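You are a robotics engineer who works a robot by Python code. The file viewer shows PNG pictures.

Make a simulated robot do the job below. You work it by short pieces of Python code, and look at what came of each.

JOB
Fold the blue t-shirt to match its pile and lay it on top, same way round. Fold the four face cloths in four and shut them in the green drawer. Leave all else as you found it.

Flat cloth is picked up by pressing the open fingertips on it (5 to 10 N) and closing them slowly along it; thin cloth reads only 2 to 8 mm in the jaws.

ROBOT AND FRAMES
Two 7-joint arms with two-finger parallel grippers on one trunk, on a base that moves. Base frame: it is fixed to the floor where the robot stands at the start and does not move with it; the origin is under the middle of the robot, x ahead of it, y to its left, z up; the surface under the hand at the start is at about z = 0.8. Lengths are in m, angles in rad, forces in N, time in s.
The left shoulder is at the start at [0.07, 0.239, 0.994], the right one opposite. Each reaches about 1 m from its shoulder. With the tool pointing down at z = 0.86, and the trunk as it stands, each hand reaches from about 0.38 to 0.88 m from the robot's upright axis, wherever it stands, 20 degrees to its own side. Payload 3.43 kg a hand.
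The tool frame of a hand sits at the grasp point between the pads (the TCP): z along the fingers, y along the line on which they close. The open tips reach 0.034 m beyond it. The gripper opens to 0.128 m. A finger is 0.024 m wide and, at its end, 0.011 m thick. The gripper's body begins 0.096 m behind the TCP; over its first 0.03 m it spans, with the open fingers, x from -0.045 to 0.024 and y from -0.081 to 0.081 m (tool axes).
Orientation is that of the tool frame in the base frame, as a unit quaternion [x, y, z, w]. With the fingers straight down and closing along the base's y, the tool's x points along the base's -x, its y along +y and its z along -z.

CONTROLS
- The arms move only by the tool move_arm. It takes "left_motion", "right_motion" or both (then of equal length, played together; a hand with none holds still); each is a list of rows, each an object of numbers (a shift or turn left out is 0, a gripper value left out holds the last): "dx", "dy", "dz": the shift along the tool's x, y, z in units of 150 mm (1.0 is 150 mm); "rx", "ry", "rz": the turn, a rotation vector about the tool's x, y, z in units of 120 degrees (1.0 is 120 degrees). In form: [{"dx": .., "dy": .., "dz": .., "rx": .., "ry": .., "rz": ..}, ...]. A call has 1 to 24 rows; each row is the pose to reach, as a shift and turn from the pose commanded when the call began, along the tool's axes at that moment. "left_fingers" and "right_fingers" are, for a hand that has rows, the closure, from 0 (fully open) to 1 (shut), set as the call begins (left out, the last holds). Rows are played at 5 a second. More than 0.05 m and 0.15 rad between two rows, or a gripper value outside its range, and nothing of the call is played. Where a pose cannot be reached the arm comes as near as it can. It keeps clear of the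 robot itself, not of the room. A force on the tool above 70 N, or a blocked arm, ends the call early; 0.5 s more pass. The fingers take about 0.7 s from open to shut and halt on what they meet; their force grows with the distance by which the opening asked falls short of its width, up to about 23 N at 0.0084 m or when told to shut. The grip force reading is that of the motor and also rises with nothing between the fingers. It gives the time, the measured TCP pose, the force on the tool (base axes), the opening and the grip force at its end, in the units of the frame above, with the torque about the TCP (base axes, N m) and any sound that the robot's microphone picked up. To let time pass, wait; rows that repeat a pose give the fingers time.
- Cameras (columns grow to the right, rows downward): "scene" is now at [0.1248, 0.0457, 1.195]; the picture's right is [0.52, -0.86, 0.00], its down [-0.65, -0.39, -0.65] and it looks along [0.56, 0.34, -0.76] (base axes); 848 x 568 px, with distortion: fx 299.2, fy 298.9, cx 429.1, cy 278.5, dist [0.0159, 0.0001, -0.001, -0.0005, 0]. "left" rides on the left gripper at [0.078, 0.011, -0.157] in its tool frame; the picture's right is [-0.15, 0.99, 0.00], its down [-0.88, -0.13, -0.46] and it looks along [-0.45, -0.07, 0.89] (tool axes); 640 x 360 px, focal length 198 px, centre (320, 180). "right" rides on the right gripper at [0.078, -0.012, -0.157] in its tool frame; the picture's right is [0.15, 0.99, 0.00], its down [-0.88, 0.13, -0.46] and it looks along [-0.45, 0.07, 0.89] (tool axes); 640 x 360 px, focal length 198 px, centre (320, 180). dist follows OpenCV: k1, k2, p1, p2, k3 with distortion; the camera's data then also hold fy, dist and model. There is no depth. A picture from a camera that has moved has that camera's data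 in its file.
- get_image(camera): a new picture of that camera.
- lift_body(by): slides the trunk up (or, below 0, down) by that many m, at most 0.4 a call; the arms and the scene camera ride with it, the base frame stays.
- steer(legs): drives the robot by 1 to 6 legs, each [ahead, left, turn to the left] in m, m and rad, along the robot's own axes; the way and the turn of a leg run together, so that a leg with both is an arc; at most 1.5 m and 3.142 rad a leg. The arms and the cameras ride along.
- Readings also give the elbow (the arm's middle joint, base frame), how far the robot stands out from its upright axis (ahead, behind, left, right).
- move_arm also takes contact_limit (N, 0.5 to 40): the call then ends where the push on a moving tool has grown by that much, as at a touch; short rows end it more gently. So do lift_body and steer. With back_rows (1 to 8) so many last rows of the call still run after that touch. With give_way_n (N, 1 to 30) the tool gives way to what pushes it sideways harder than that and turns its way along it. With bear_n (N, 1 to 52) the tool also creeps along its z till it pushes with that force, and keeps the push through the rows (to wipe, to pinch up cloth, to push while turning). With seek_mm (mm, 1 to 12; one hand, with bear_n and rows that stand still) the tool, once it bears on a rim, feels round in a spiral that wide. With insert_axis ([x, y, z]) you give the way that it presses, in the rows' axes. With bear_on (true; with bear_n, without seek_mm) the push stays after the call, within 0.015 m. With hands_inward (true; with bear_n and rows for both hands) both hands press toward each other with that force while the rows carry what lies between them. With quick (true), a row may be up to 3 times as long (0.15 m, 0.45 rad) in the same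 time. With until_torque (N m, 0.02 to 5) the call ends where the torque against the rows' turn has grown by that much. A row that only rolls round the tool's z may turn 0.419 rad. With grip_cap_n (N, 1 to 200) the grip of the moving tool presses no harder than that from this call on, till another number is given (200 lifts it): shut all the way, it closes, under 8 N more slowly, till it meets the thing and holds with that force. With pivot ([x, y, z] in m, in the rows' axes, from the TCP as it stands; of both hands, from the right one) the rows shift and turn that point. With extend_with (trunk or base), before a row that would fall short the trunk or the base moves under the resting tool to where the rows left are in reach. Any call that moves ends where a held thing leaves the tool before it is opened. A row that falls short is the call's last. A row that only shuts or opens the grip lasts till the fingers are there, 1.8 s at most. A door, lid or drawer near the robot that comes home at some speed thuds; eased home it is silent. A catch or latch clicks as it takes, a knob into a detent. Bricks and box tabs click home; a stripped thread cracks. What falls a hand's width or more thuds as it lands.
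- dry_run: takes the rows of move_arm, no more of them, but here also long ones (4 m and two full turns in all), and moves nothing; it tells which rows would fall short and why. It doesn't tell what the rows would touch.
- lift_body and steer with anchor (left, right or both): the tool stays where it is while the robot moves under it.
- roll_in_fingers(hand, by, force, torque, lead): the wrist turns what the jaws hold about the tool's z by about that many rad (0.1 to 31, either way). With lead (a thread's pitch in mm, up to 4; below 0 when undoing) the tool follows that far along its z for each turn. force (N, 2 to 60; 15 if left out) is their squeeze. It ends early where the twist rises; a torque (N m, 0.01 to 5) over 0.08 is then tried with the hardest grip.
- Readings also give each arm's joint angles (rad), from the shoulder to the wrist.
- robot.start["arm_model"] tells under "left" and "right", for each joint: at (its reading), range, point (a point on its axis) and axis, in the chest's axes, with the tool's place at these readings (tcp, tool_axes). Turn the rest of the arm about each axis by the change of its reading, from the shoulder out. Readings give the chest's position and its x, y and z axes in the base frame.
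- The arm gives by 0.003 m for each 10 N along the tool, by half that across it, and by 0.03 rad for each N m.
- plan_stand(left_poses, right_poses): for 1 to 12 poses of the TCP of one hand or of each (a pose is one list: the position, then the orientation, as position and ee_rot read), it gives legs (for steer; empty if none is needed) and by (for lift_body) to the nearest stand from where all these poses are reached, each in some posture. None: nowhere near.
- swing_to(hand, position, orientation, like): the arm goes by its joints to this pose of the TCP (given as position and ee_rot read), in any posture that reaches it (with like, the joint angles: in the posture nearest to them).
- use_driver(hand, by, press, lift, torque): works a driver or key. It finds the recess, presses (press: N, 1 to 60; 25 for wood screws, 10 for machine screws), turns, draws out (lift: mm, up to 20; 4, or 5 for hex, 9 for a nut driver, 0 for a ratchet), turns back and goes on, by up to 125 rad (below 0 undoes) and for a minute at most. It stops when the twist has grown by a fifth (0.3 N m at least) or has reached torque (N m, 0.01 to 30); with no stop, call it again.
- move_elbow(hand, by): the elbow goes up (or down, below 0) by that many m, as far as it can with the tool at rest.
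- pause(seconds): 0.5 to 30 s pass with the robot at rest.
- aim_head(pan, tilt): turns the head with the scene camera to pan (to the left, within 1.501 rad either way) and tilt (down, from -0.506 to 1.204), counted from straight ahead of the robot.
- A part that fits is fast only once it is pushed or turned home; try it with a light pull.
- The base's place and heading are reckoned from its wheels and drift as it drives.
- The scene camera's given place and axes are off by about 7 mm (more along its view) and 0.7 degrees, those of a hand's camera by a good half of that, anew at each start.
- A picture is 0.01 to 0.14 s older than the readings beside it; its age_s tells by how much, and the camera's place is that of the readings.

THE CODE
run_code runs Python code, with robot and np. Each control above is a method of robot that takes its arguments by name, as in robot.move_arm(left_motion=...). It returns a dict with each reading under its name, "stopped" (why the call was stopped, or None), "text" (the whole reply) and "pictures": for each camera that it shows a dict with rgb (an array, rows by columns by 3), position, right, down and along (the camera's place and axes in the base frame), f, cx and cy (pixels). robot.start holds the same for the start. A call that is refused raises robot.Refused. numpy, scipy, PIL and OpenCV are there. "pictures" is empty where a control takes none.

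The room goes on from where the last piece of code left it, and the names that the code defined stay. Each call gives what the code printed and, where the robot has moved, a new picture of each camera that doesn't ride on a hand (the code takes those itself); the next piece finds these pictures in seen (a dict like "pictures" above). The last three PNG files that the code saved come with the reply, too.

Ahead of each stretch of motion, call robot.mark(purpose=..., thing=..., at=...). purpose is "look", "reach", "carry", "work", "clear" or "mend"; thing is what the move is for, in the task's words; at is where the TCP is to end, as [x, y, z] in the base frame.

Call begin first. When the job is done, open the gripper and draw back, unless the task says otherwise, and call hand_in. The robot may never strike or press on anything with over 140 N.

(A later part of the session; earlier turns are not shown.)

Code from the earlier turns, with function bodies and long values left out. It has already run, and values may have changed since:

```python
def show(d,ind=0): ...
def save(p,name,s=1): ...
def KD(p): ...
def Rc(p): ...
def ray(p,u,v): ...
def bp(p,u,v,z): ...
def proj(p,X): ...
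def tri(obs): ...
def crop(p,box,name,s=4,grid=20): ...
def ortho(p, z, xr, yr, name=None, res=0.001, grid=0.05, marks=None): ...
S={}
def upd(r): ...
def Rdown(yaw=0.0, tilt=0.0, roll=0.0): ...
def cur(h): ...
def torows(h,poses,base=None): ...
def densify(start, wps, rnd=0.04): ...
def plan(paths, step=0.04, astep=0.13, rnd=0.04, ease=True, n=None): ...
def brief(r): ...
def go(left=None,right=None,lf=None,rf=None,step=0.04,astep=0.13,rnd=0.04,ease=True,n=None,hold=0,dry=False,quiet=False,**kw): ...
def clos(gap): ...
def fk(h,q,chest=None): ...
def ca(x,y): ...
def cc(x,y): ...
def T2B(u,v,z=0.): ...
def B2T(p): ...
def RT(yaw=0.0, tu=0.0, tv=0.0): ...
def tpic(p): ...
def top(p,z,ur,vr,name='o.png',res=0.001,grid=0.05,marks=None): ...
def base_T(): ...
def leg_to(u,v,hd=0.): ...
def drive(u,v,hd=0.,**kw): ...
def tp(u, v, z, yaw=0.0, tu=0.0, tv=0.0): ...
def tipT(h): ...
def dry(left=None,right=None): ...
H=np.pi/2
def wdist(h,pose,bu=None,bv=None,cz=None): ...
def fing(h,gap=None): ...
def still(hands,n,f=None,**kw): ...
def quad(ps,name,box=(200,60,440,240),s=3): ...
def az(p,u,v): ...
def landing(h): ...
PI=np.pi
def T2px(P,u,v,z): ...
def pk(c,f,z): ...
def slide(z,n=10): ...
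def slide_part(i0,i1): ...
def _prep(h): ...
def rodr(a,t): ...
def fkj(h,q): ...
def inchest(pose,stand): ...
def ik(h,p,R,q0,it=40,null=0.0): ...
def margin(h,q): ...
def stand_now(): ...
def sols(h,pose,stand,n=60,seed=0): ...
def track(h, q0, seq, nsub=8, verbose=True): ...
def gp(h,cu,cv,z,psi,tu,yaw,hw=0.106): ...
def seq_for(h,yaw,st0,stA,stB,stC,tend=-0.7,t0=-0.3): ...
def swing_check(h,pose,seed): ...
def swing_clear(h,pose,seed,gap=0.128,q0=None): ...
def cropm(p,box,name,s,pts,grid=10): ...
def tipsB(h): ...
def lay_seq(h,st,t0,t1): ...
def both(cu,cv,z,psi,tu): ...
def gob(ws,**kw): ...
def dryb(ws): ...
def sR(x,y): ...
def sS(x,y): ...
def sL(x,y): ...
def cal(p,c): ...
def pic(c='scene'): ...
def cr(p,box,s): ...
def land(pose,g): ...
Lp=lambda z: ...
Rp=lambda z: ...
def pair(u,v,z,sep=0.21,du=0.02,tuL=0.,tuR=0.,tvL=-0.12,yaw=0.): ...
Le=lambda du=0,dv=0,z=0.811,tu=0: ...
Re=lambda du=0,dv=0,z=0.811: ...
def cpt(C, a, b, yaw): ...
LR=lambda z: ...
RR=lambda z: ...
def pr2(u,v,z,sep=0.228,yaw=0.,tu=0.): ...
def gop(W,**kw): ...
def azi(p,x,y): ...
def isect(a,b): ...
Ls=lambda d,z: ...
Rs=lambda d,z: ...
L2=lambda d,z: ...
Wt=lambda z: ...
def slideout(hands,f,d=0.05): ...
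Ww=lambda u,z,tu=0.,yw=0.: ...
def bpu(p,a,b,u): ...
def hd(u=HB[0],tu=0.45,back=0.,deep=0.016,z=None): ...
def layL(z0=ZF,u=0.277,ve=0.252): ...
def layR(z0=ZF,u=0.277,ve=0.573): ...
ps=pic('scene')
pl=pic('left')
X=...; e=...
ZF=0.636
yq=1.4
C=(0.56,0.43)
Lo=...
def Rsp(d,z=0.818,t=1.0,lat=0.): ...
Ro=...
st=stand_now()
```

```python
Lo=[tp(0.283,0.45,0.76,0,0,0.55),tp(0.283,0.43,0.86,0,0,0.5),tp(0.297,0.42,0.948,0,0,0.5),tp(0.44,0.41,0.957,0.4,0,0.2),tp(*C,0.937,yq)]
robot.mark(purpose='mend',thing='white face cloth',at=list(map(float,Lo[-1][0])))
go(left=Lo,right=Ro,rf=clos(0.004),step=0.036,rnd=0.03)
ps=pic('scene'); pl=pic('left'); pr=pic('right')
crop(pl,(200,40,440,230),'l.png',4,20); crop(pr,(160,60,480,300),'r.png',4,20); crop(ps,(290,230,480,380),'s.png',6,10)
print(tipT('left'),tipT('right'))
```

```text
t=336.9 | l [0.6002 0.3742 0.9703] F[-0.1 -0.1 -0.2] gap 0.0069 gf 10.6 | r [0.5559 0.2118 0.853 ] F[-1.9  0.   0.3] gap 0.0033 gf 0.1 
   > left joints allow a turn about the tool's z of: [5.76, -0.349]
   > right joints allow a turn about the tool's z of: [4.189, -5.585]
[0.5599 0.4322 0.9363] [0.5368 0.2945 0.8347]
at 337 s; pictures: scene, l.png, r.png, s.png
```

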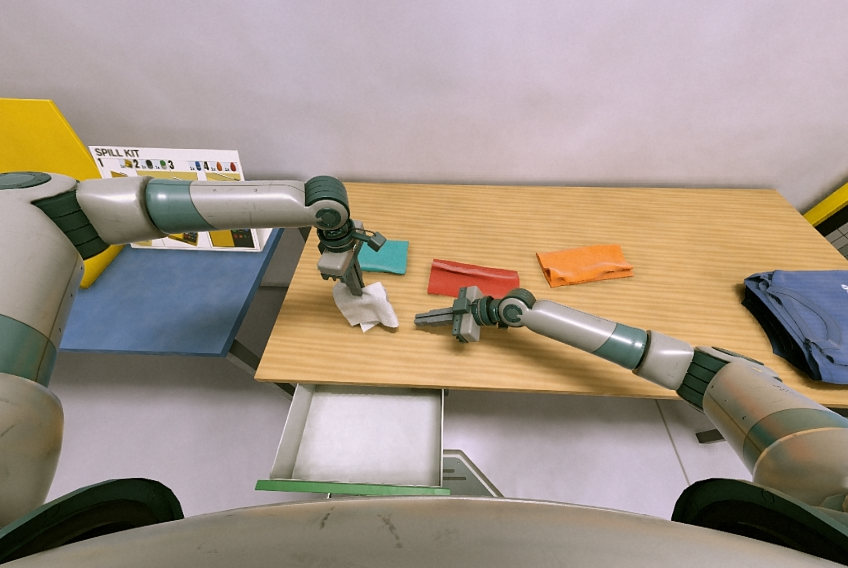

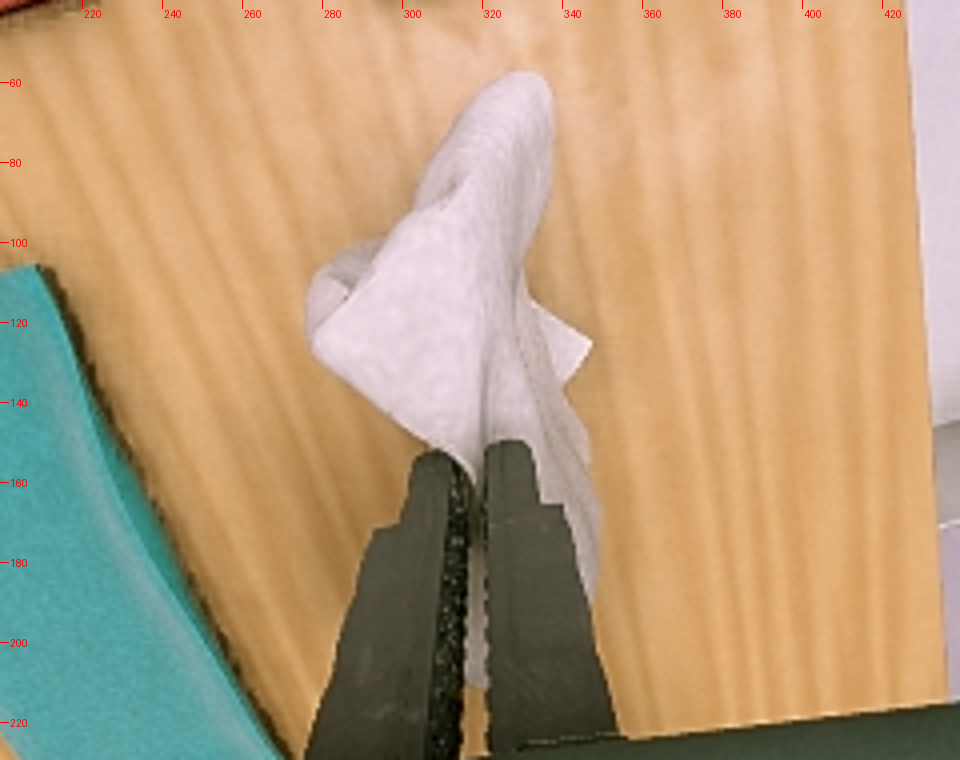

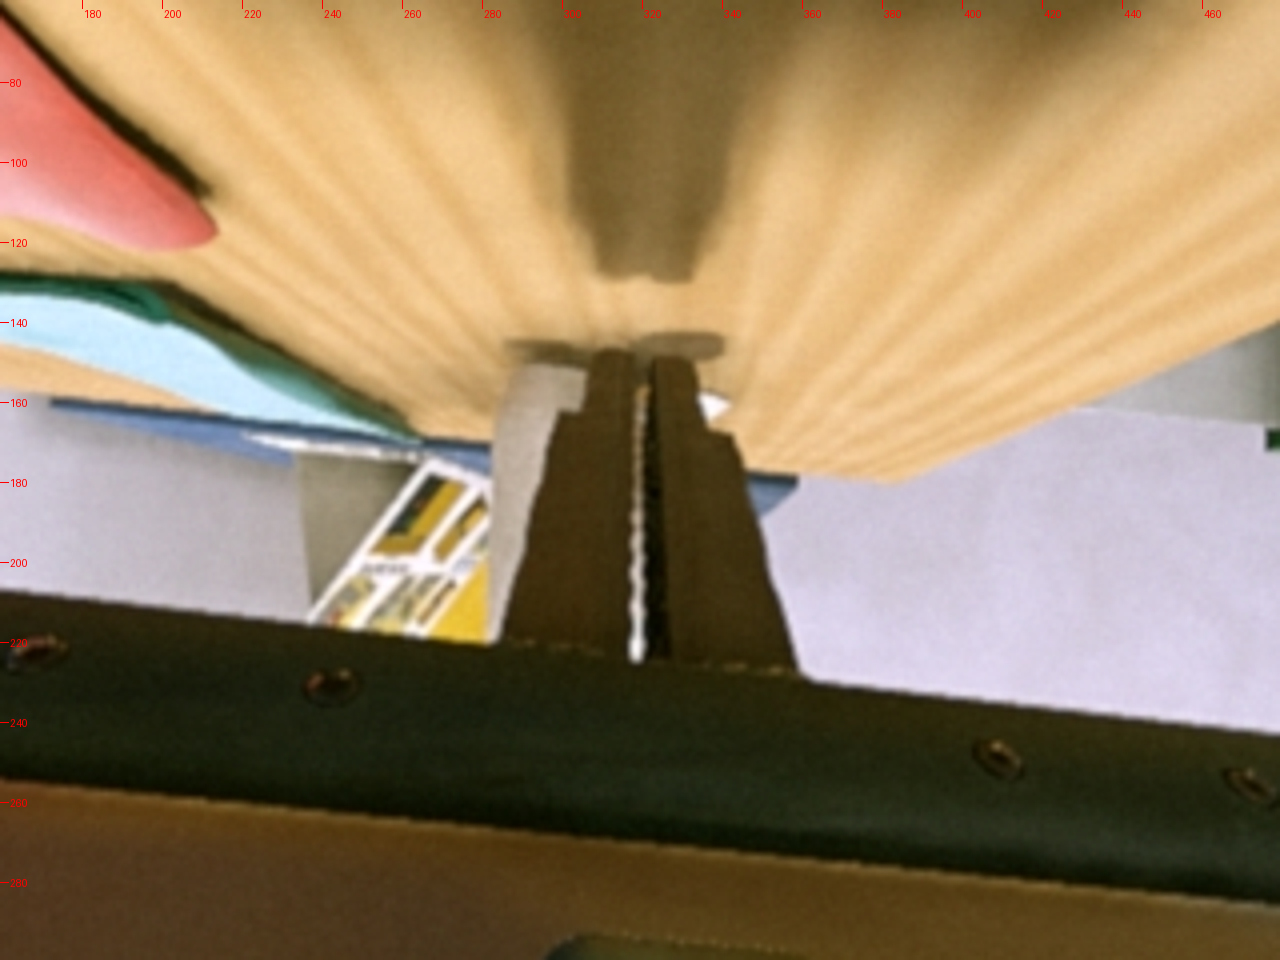

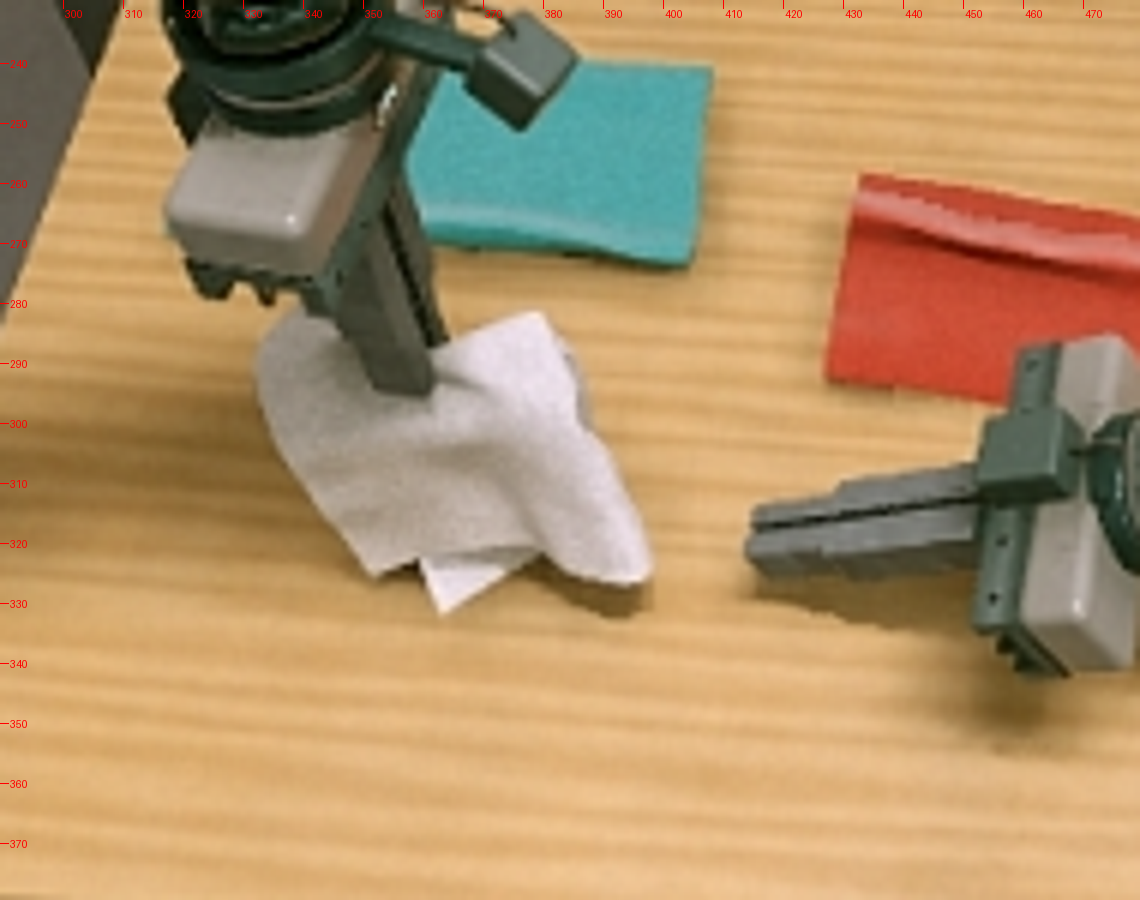

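```python
def rel(X):
    d=B2T(X)-tipT('left'); c,s=np.cos(yq),np.sin(yq); return np.round([c*d[0]+s*d[1],-s*d[0]+c*d[1],d[2]],3)
for nm,obs in [('A',[(ps,397,325),(pl,331,58)]),('poke',[(ps,363,331.5),(pl,347,125),(pr,342,160.5)]),('knee',[(ps,379,281.5),(pl,278,127)]),('B',[(pl,277,113),(pr,288,151)]),('B2',[(pl,294,100),(pr,305,152)])]:
    X,e=tri(obs); print(nm,rel(X),np.round(B2T(X),3),e)
crop(pl,(250,40,380,230),'l.png',6,10); crop(ps,(320,270,410,340),'s.png',12,10)
```

```text
A [-0.096  0.029 -0.088] [0.515 0.342 0.848] [0.0014, 0.0014]
poke [-0.003  0.046 -0.131] [0.514 0.437 0.805] [0.0026, 0.0027, 0.0006]
knee [-0.043 -0.031  0.009] [0.583 0.384 0.945] [0.0012, 0.0012]
B [-0.04  -0.052 -0.126] [0.604 0.384 0.811] [0.0079, 0.0079]
B2 [-0.055 -0.024 -0.125] [0.574 0.374 0.811] [0.0062, 0.0062]
at 337 s; pictures: l.png, s.png
```

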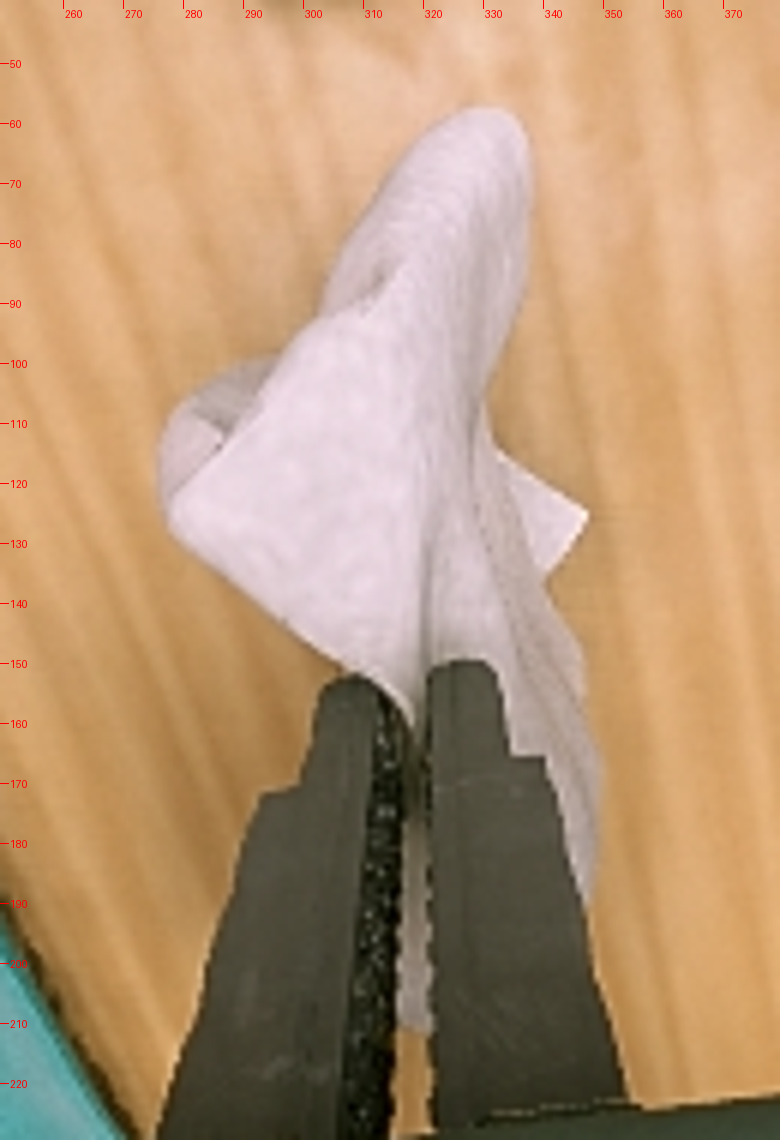

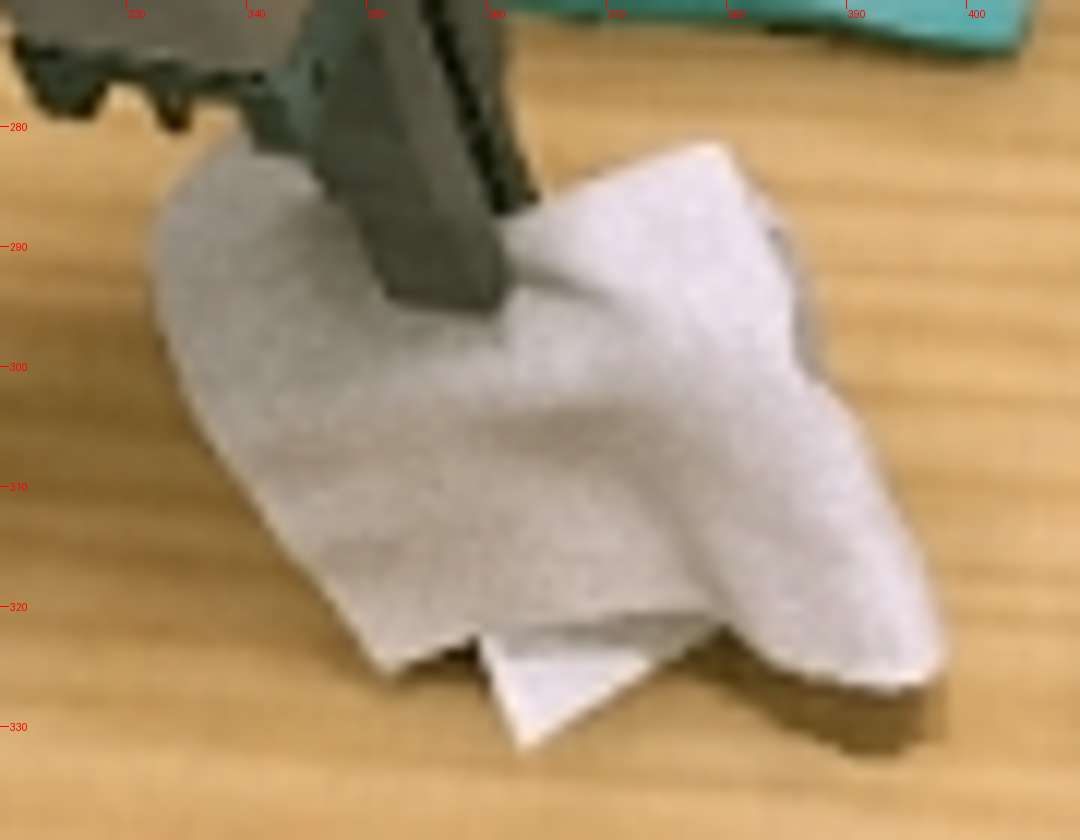

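```python
hq=1.22
def Ra(d,z,t=1.0):
    x=cpt((0.515,0.342),d,0,hq); return tp(x[0],x[1],z,-2*PI+hq,t*np.cos(hq),t*np.sin(hq))
robot.mark(purpose='mend',thing='white face cloth',at=list(map(float,Ra(0.03,0.853)[0])))
go(right=[Ra(-0.025,0.862),Ra(0.03,0.853)],rf=clos(0.052),step=0.022,rnd=0.015)
ps=pic('scene'); pl=pic('left'); pr=pic('right')
crop(pl,(220,0,440,200),'l.png',4,20); crop(pr,(220,80,420,240),'r.png',5,20); crop(ps,(320,260,460,350),'s.png',8,10)
```

```text
t=339.7 | l [0.6003 0.3745 0.9703] F[ 0.1  0.6 -0.5] gap 0.0069 gf 10.8 | r [0.5474 0.2894 0.8712] F[-2.1  0.4 -0.4] gap 0.0525 gf 0.1 
   > right joints allow a turn about the tool's z of: [2.793, -5.236]
at 340 s; pictures: scene, l.png, r.png, s.png
```

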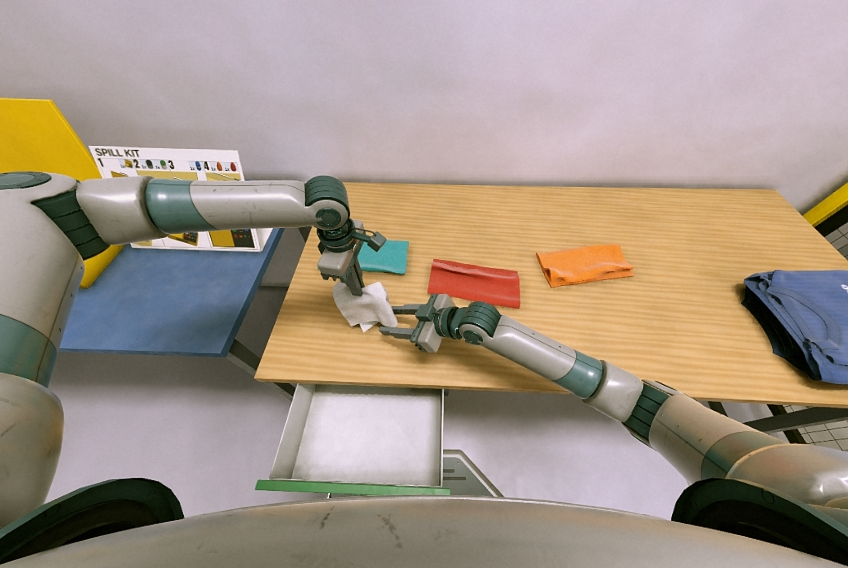

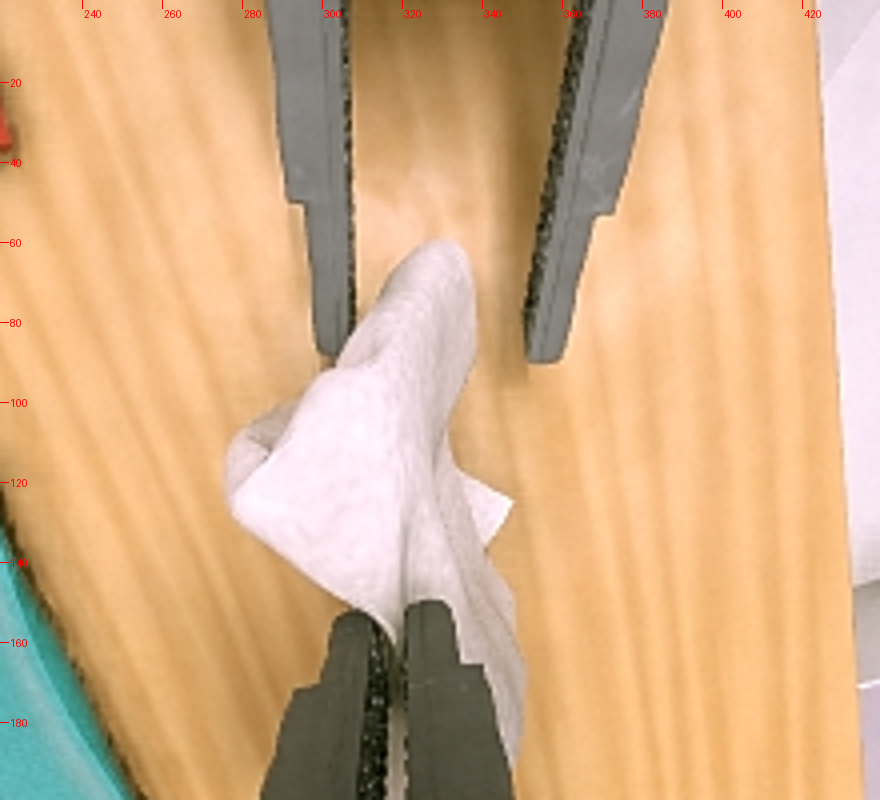

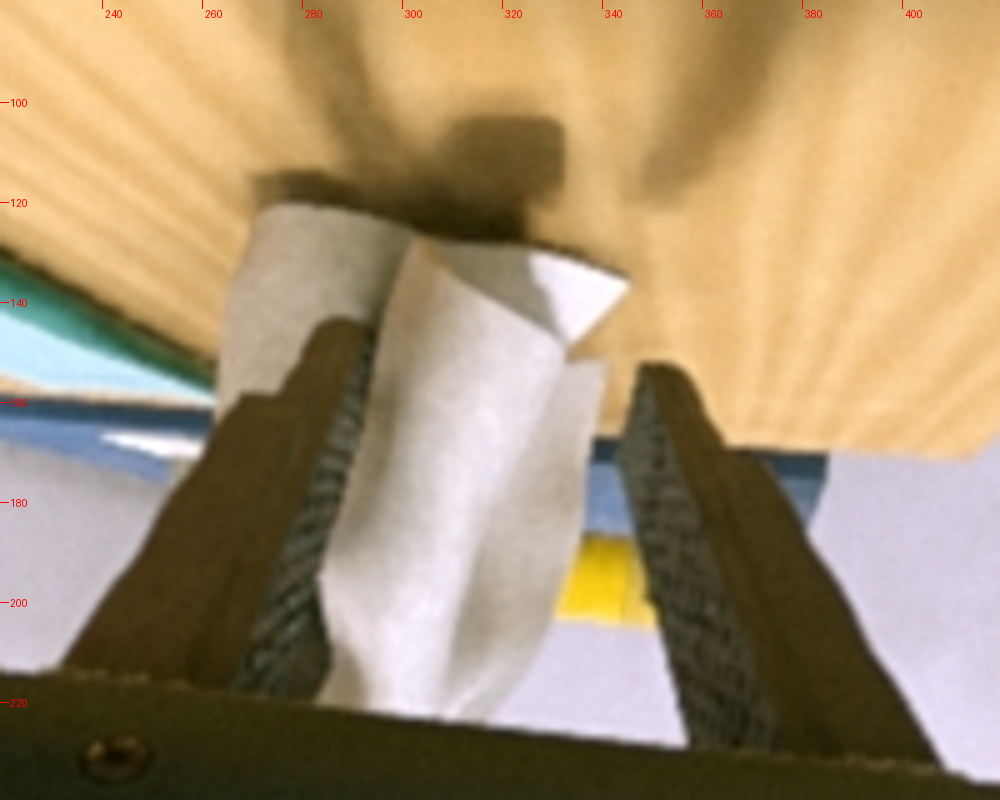

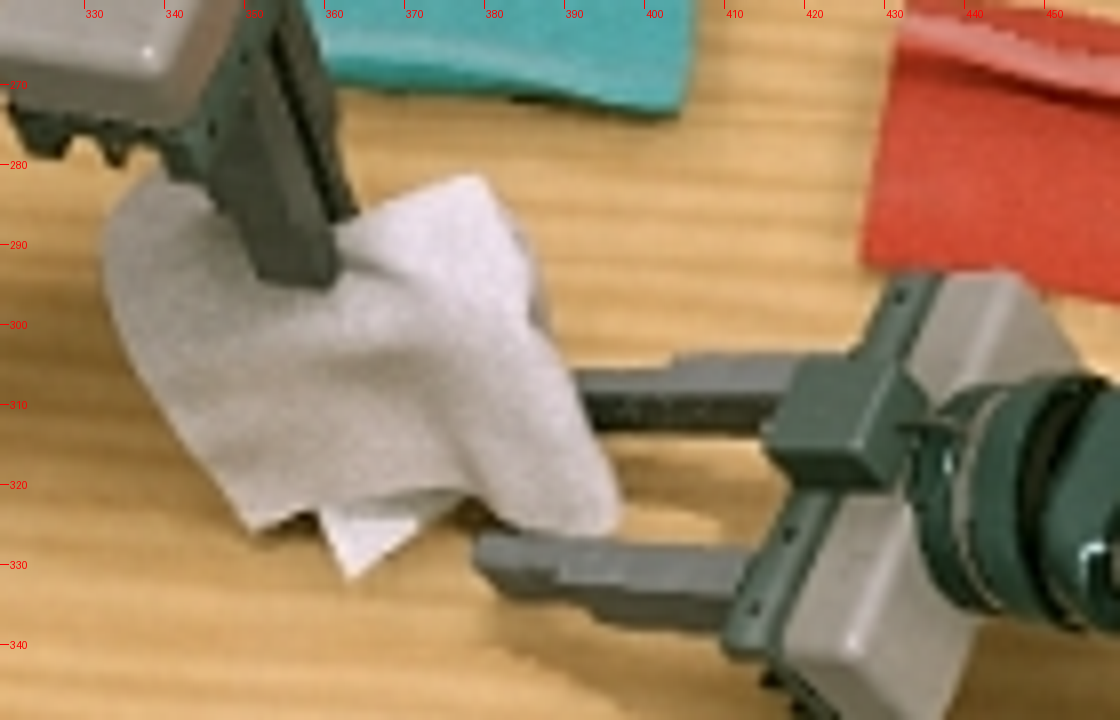

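```python
still(['right'],2,f=1.0,grip_cap_n=200)
if S['right_finger_gap']>0.002:
    Lw=[tp(0.56,0.45,0.975,1.2),tp(0.58,0.54,0.99,0.2),tp(0.60,0.56,0.95,-0.8,0,-0.3),tp(0.60,0.52,0.90,-H,0,-0.7)]
    Rw=[tp(0.526,0.365,0.86,-2*PI+hq,0.3,0.85),tp(0.55,0.31,0.92,-3*H-0.2,0.1,0.5),tp(0.58,0.27,1.03,-3*H,0,0.2),tp(0.60,0.26,1.09,-3*H,0,0.1)]
    r=go(left=Lw,right=Rw,dry=True)
    if 'every row' in r['text']:
        go(left=Lw,right=Rw,lf=clos(0.052),step=0.04,astep=0.145,rnd=0.03)
        ps=pic('scene'); pl=pic('left'); pr=pic('right')
        save(pl,'l.png',1.5); save(pr,'r.png',1.5); crop(ps,(280,180,500,350),'s.png',5,10)
```

```text
t=340.8 | l [0.6002 0.3746 0.9703] F[ 0.1  0.7 -0.4] gap 0.0069 gf 10.3 | r [0.547  0.2898 0.8715] F[-2.1  0.2 -0.3] gap 0.0057 gf 23.2 
   > right joints allow a turn about the tool's z of: [2.793, -5.236]
dry 25 rows: every row is in reach
t=346.2 | l [0.6511 0.4799 0.9255] F[-1.9  0.5 -1.4] gap 0.0519 gf 0.0 | r [0.6215 0.1951 1.1239] F[-0.5 -0.1 -0.6] gap 0.0057 gf 22.4 
   > left joints allow a turn about the tool's z of: [1.571, -4.887]
   > right joints allow a turn about the tool's z of: [3.142, -2.793]
at 347 s; pictures: scene, l.png, r.png, s.png
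```

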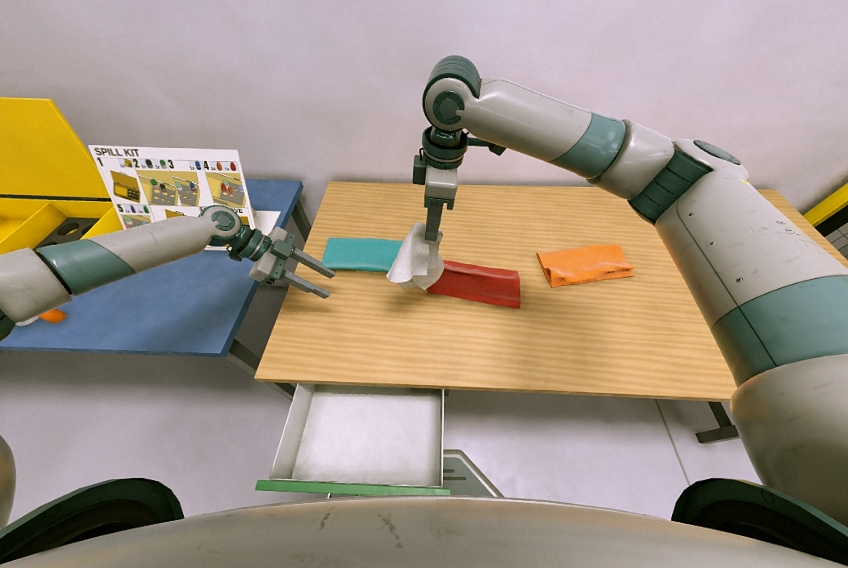

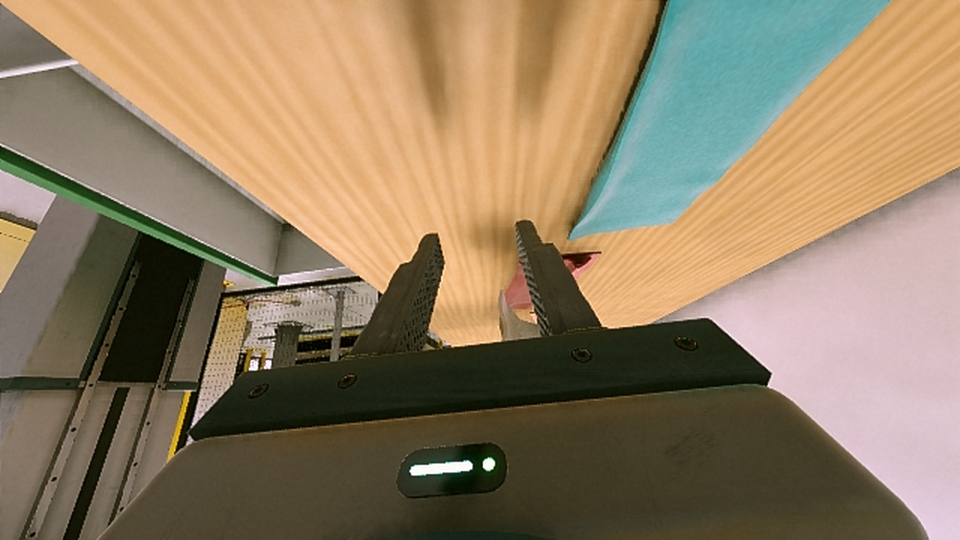

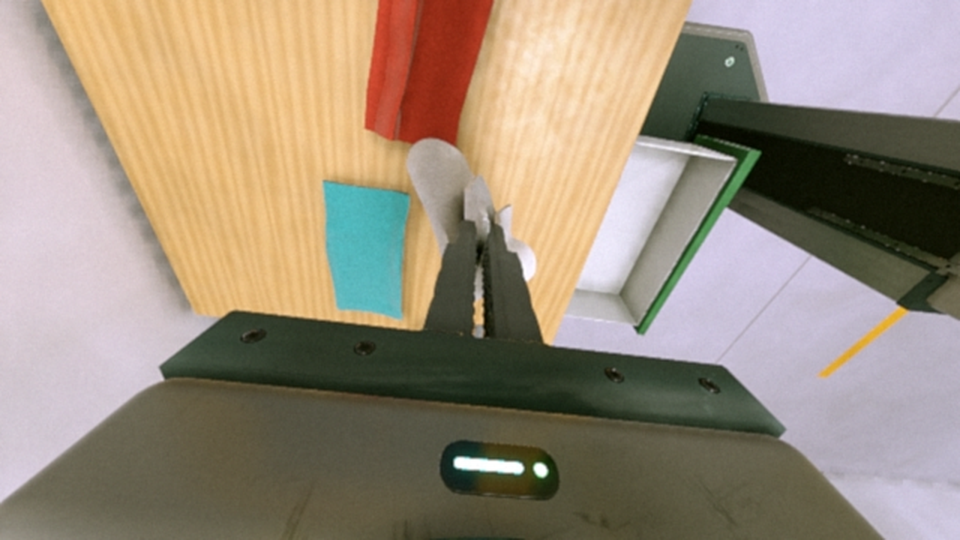

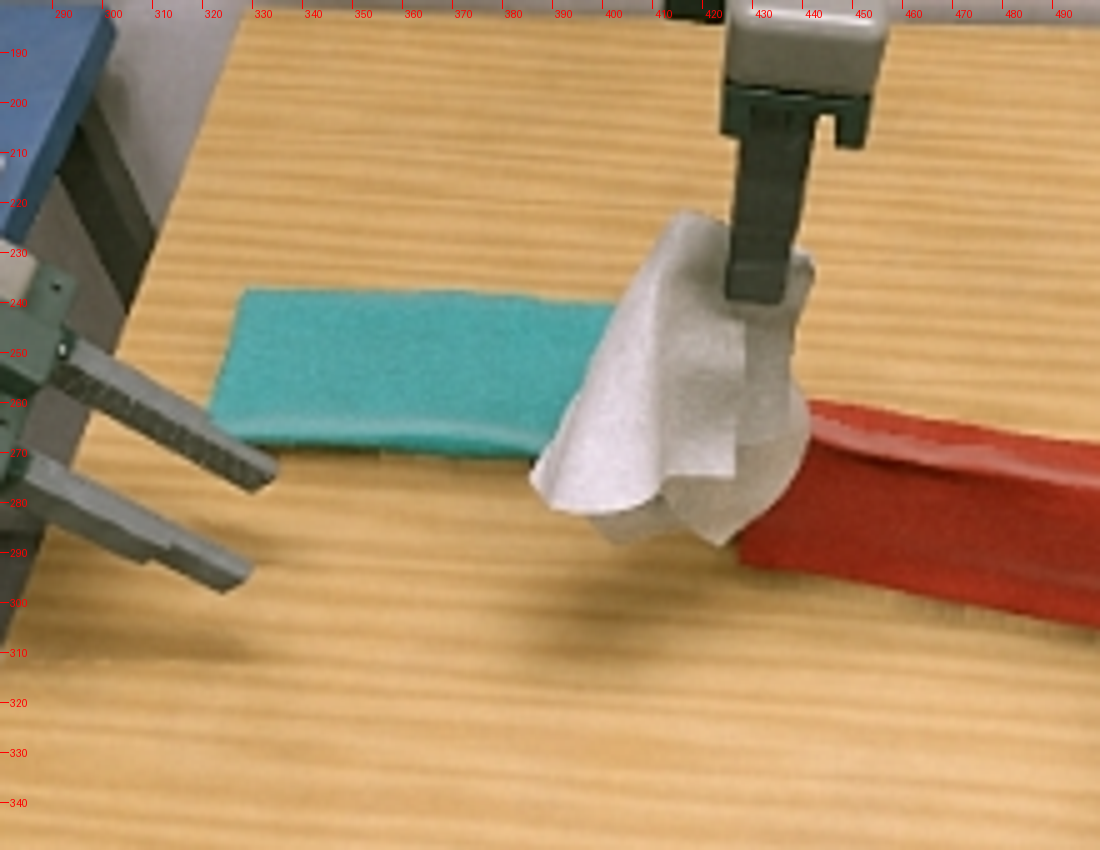

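```python
crop(pr,(255,80,375,200),'r.png',9,10); crop(pl,(300,170,400,240),'l.png',10,10); crop(ps,(375,210,455,310),'s.png',11,10)
def epi(pa,a,b,pb,zs):
    return [(z,np.round(B2T(bp(pa,a,b,z))[:2],3),np.round(proj(pb,bp(pa,a,b,z))[0],0)) for z in zs]
for pt in[(386,285),(398,292),(423,298),(426,284),(402,298),(441,273)]:
    print(pt); 
    for z in(0.83,0.86,0.89,0.92,0.97):
        X=bp(ps,*pt,z); print('   ',z,np.round(B2T(X)[:2],3),'d=%.3f'%np.linalg.norm(B2T(X)-tipT('right')),np.round(proj(pr,X)[0]),np.round(proj(pl,X)[0]))
```

```text
(386, 285)
    0.83 [0.651 0.391] d=0.296 [293. 154.] [353. 158.]
    0.86 [0.631 0.385] d=0.264 [300. 158.] [344. 176.]
    0.89 [0.61  0.379] d=0.233 [308. 163.] [334. 195.]
    0.92 [0.59  0.373] d=0.205 [318. 169.] [324. 215.]
    0.97 [0.556 0.363] d=0.164 [336. 181.] [307. 248.]
(398, 292)
    0.83 [0.628 0.354] d=0.278 [304. 141.] [340. 169.]
    0.86 [0.609 0.349] d=0.247 [312. 146.] [332. 185.]
    0.89 [0.589 0.345] d=0.218 [320. 151.] [324. 202.]
    0.92 [0.57  0.341] d=0.191 [330. 157.] [315. 220.]
    0.97 [0.537 0.334] d=0.154 [350. 169.] [300. 250.]
(423, 298)
    0.83 [0.61  0.282] d=0.261 [315. 112.] [332. 183.]
    0.86 [0.591 0.28 ] d=0.231 [324. 116.] [326. 197.]
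    0.89 [0.572 0.279] d=0.203 [334. 121.] [319. 211.]
    0.92 [0.554 0.278] d=0.177 [345. 127.] [311. 226.]
    0.97 [0.522 0.276] d=0.143 [367. 139.] [298. 252.]
(426, 284)
    0.83 [0.658 0.275] d=0.267 [294. 105.] [354. 182.]
    0.86 [0.637 0.274] d=0.234 [302. 110.] [346. 195.]
    0.89 [0.617 0.273] d=0.201 [311. 115.] [339. 209.]
    0.92 [0.596 0.272] d=0.171 [322. 121.] [331. 224.]
    0.97 [0.561 0.27 ] d=0.126 [344. 132.] [317. 251.]
(402, 298)
    0.83 [0.608 0.341] d=0.273 [313. 137.] [330. 173.]
    0.86 [0.59  0.337] d=0.243 [321. 142.] [323. 188.]
    0.89 [0.571 0.333] d=0.215 [330. 147.] [315. 205.]
    0.92 [0.552 0.329] d=0.190 [340. 153.] [307. 222.]
    0.97 [0.521 0.323] d=0.157 [360. 165.] [292. 251.]
(441, 273)
    0.83 [0.699 0.231] d=0.280 [275.  80.] [369. 186.]
    0.86 [0.677 0.232] d=0.244 [283.  84.] [362. 198.]
    0.89 [0.654 0.233] d=0.209 [293.  89.] [355. 212.]
    0.92 [0.632 0.234] d=0.175 [304.  95.] [348. 225.]
    0.97 [0.595 0.235] d=0.123 [326. 107.] [334. 250.]
at 347 s; pictures: r.png, l.png, s.png
```

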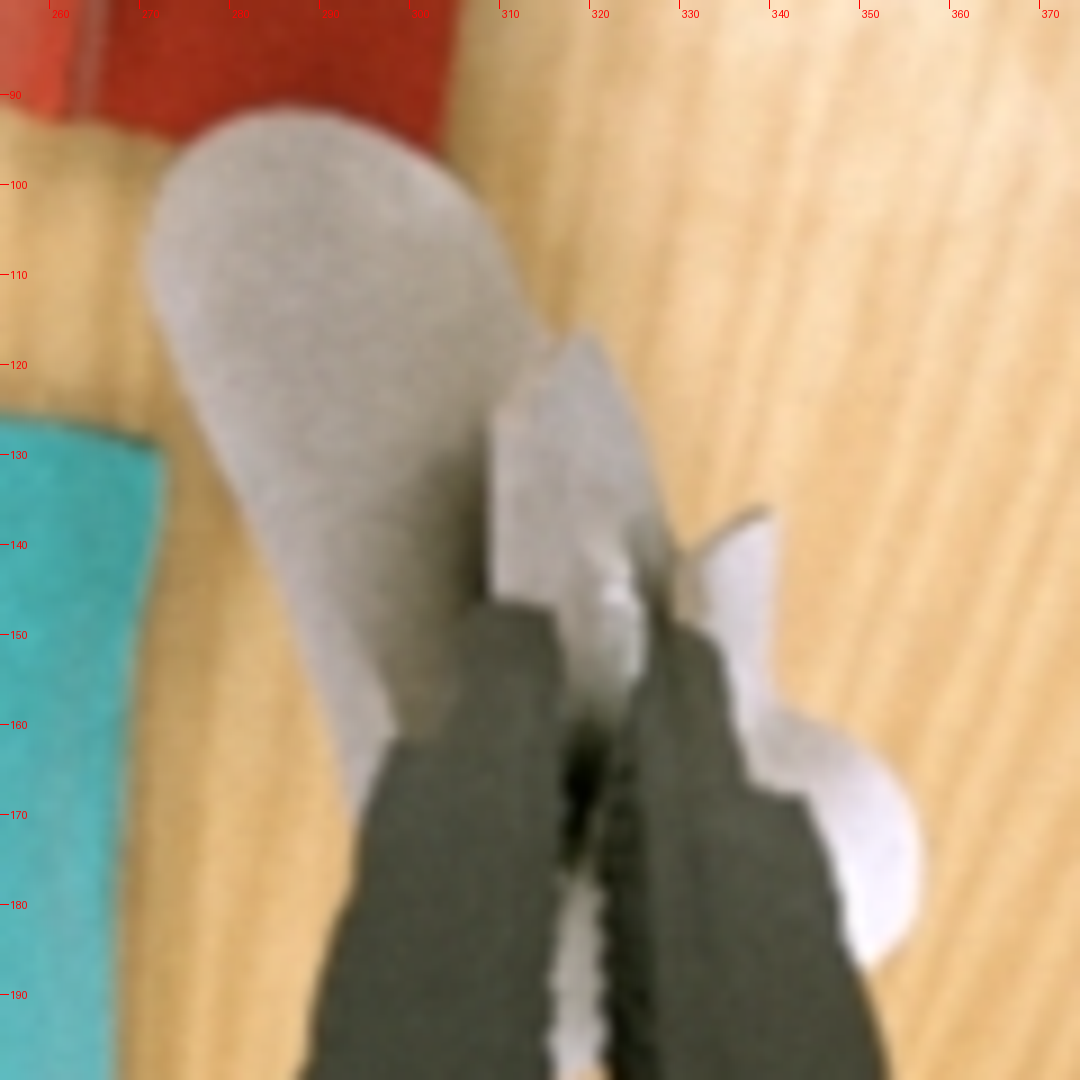

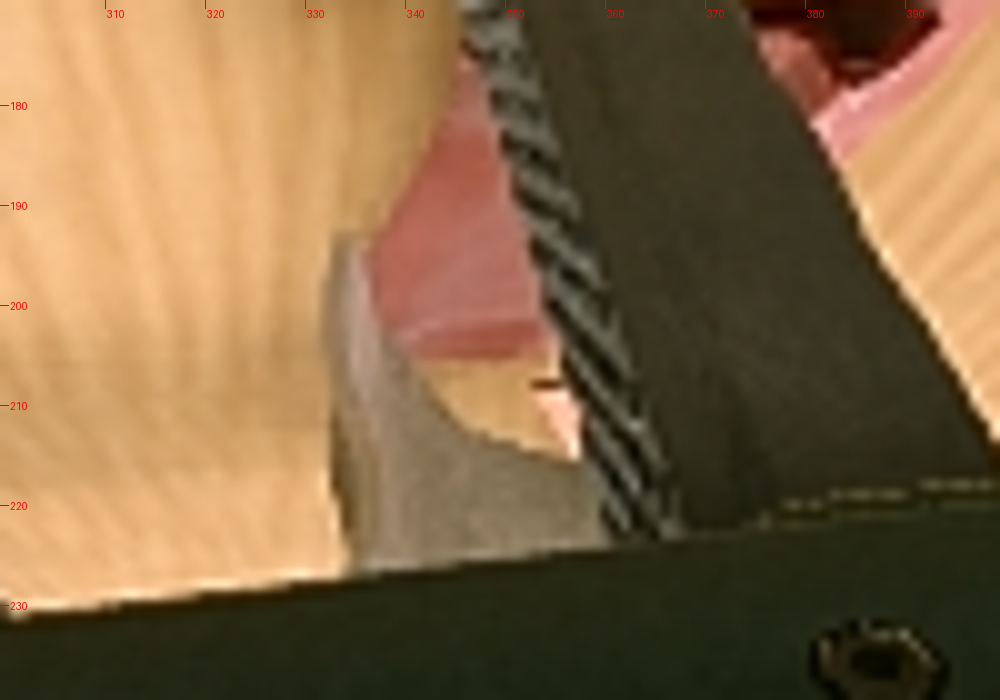

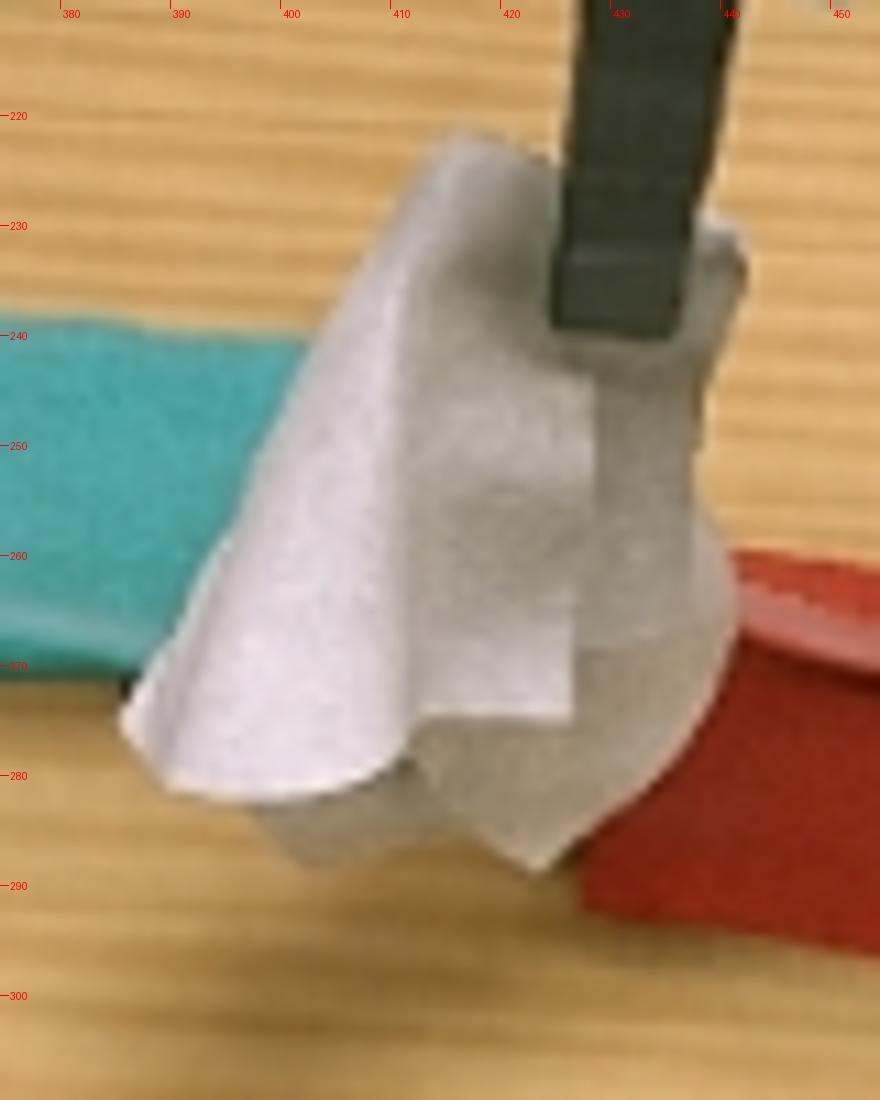

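```python
print(tipT('right'))
for pt in[(385.5,275),(398,282),(423,288.5),(426.5,275),(403,288.5),(441,265),(437.5,267)]:
    print(pt); 
    for z in(0.83,0.86,0.89,0.92,0.95,0.98):
        X=bp(ps,*pt,z); print('   ',z,np.round(B2T(X)[:2],3),'d=%.3f'%np.linalg.norm(B2T(X)-tipT('right')),np.round(proj(pr,X)[0]),np.round(proj(pl,X)[0]))
```

```text
[0.5991 0.2598 1.0901]
(385.5, 275)
    0.83 [0.687 0.396] d=0.307 [278. 154.] [374. 154.]
    0.86 [0.665 0.39 ] d=0.273 [285. 158.] [364. 172.]
    0.89 [0.643 0.384] d=0.240 [293. 163.] [354. 192.]
    0.92 [0.621 0.378] d=0.208 [302. 169.] [343. 212.]
    0.95 [0.599 0.372] d=0.179 [312. 176.] [332. 232.]
    0.98 [0.577 0.366] d=0.154 [324. 184.] [321. 253.]
(398, 282)
    0.83 [0.663 0.357] d=0.285 [289. 140.] [358. 165.]
    0.86 [0.642 0.352] d=0.252 [297. 145.] [349. 182.]
    0.89 [0.621 0.348] d=0.220 [305. 150.] [341. 199.]
    0.92 [0.6   0.344] d=0.190 [315. 156.] [331. 217.]
    0.95 [0.579 0.339] d=0.162 [325. 163.] [322. 236.]
    0.98 [0.558 0.335] d=0.139 [338. 171.] [312. 255.]
(423, 288.5)
    0.83 [0.642 0.283] d=0.265 [301. 110.] [347. 181.]
    0.86 [0.622 0.282] d=0.232 [309. 115.] [340. 195.]
    0.89 [0.602 0.28 ] d=0.201 [318. 120.] [332. 209.]
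    0.92 [0.582 0.279] d=0.172 [329. 126.] [324. 225.]
    0.95 [0.562 0.278] d=0.146 [341. 132.] [316. 240.]
    0.98 [0.542 0.276] d=0.125 [356. 140.] [308. 257.]
(426.5, 275)
    0.83 [0.691 0.274] d=0.276 [278. 103.] [368. 180.]
    0.86 [0.669 0.274] d=0.241 [287. 107.] [360. 194.]
    0.89 [0.647 0.273] d=0.206 [296. 112.] [353. 208.]
    0.92 [0.624 0.272] d=0.172 [306. 118.] [344. 223.]
    0.95 [0.602 0.271] d=0.141 [318. 125.] [336. 238.]
    0.98 [0.58 0.27] d=0.112 [332. 133.] [327. 255.]
(403, 288.5)
    0.83 [0.64 0.34] d=0.275 [299. 135.] [346. 171.]
    0.86 [0.62  0.337] d=0.244 [307. 140.] [338. 187.]
    0.89 [0.6   0.333] d=0.213 [316. 145.] [330. 203.]
    0.92 [0.58  0.329] d=0.185 [325. 151.] [321. 220.]
    0.95 [0.56  0.325] d=0.159 [337. 158.] [312. 238.]
    0.98 [0.54  0.322] d=0.139 [350. 165.] [303. 256.]
(441, 265)
    0.83 [0.73  0.232] d=0.292 [260.  78.] [382. 184.]
    0.86 [0.706 0.232] d=0.255 [268.  82.] [375. 197.]
    0.89 [0.682 0.233] d=0.218 [277.  87.] [367. 210.]
    0.92 [0.659 0.234] d=0.182 [288.  93.] [359. 224.]
    0.95 [0.635 0.235] d=0.147 [301.  99.] [351. 239.]
    0.98 [0.611 0.236] d=0.113 [315. 107.] [342. 254.]
(437.5, 267)
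    0.83 [0.722 0.242] d=0.288 [264.  84.] [379. 183.]
    0.86 [0.698 0.243] d=0.251 [272.  88.] [372. 196.]
    0.89 [0.675 0.243] d=0.215 [281.  93.] [364. 210.]
    0.92 [0.652 0.243] d=0.179 [292.  99.] [356. 224.]
    0.95 [0.628 0.244] d=0.144 [304. 106.] [348. 239.]
    0.98 [0.605 0.244] d=0.111 [319. 113.] [339. 254.]
at 347 s; pictures: none, as the robot has not moved
```

```python
def La(u,v,z,hdg,t):  # fingers point along heading hdg, t from the vertical; jaws close level; camera below
    return tp(u,v,z,hdg,t*np.cos(hdg),t*np.sin(hdg))
w=La(0.665,0.47,0.975,-H-0.15,1.05)
r=go(left=[w],dry=True)
if 'every row' in r['text']:
    go(left=[w]); print(S['left_elbow'])
    ps=pic('scene'); pl=pic('left'); pr=pic('right')
    crop(pl,(220,100,420,240),'l.png',6,10)
    for nm,X in dict(D1=(0.612,0.335,0.872),D2=(0.612,0.281,0.875),tip=tuple(tipT('right'))).items(): print(nm,proj(pl,T2B(*X)))
```

```text
dry 4 rows: every row is in reach
t=351.8 | l [0.7158 0.4291 0.9922] F[-2.9  0.  -3.3] gap 0.0519 gf 0.1 | r [0.6217 0.1954 1.1237] F[-0.7  0.1 -0.4] gap 0.0057 gf 23.0 
   > left joints allow a turn about the tool's z of: [1.396, -4.887]
[0.451, 0.73, 1.202]
D1 [[299.5511 117.5507]]
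D2 [[308.0826 127.5276]]
tip [[317.8136 231.1731]]
at 352 s; pictures: scene, l.png
```

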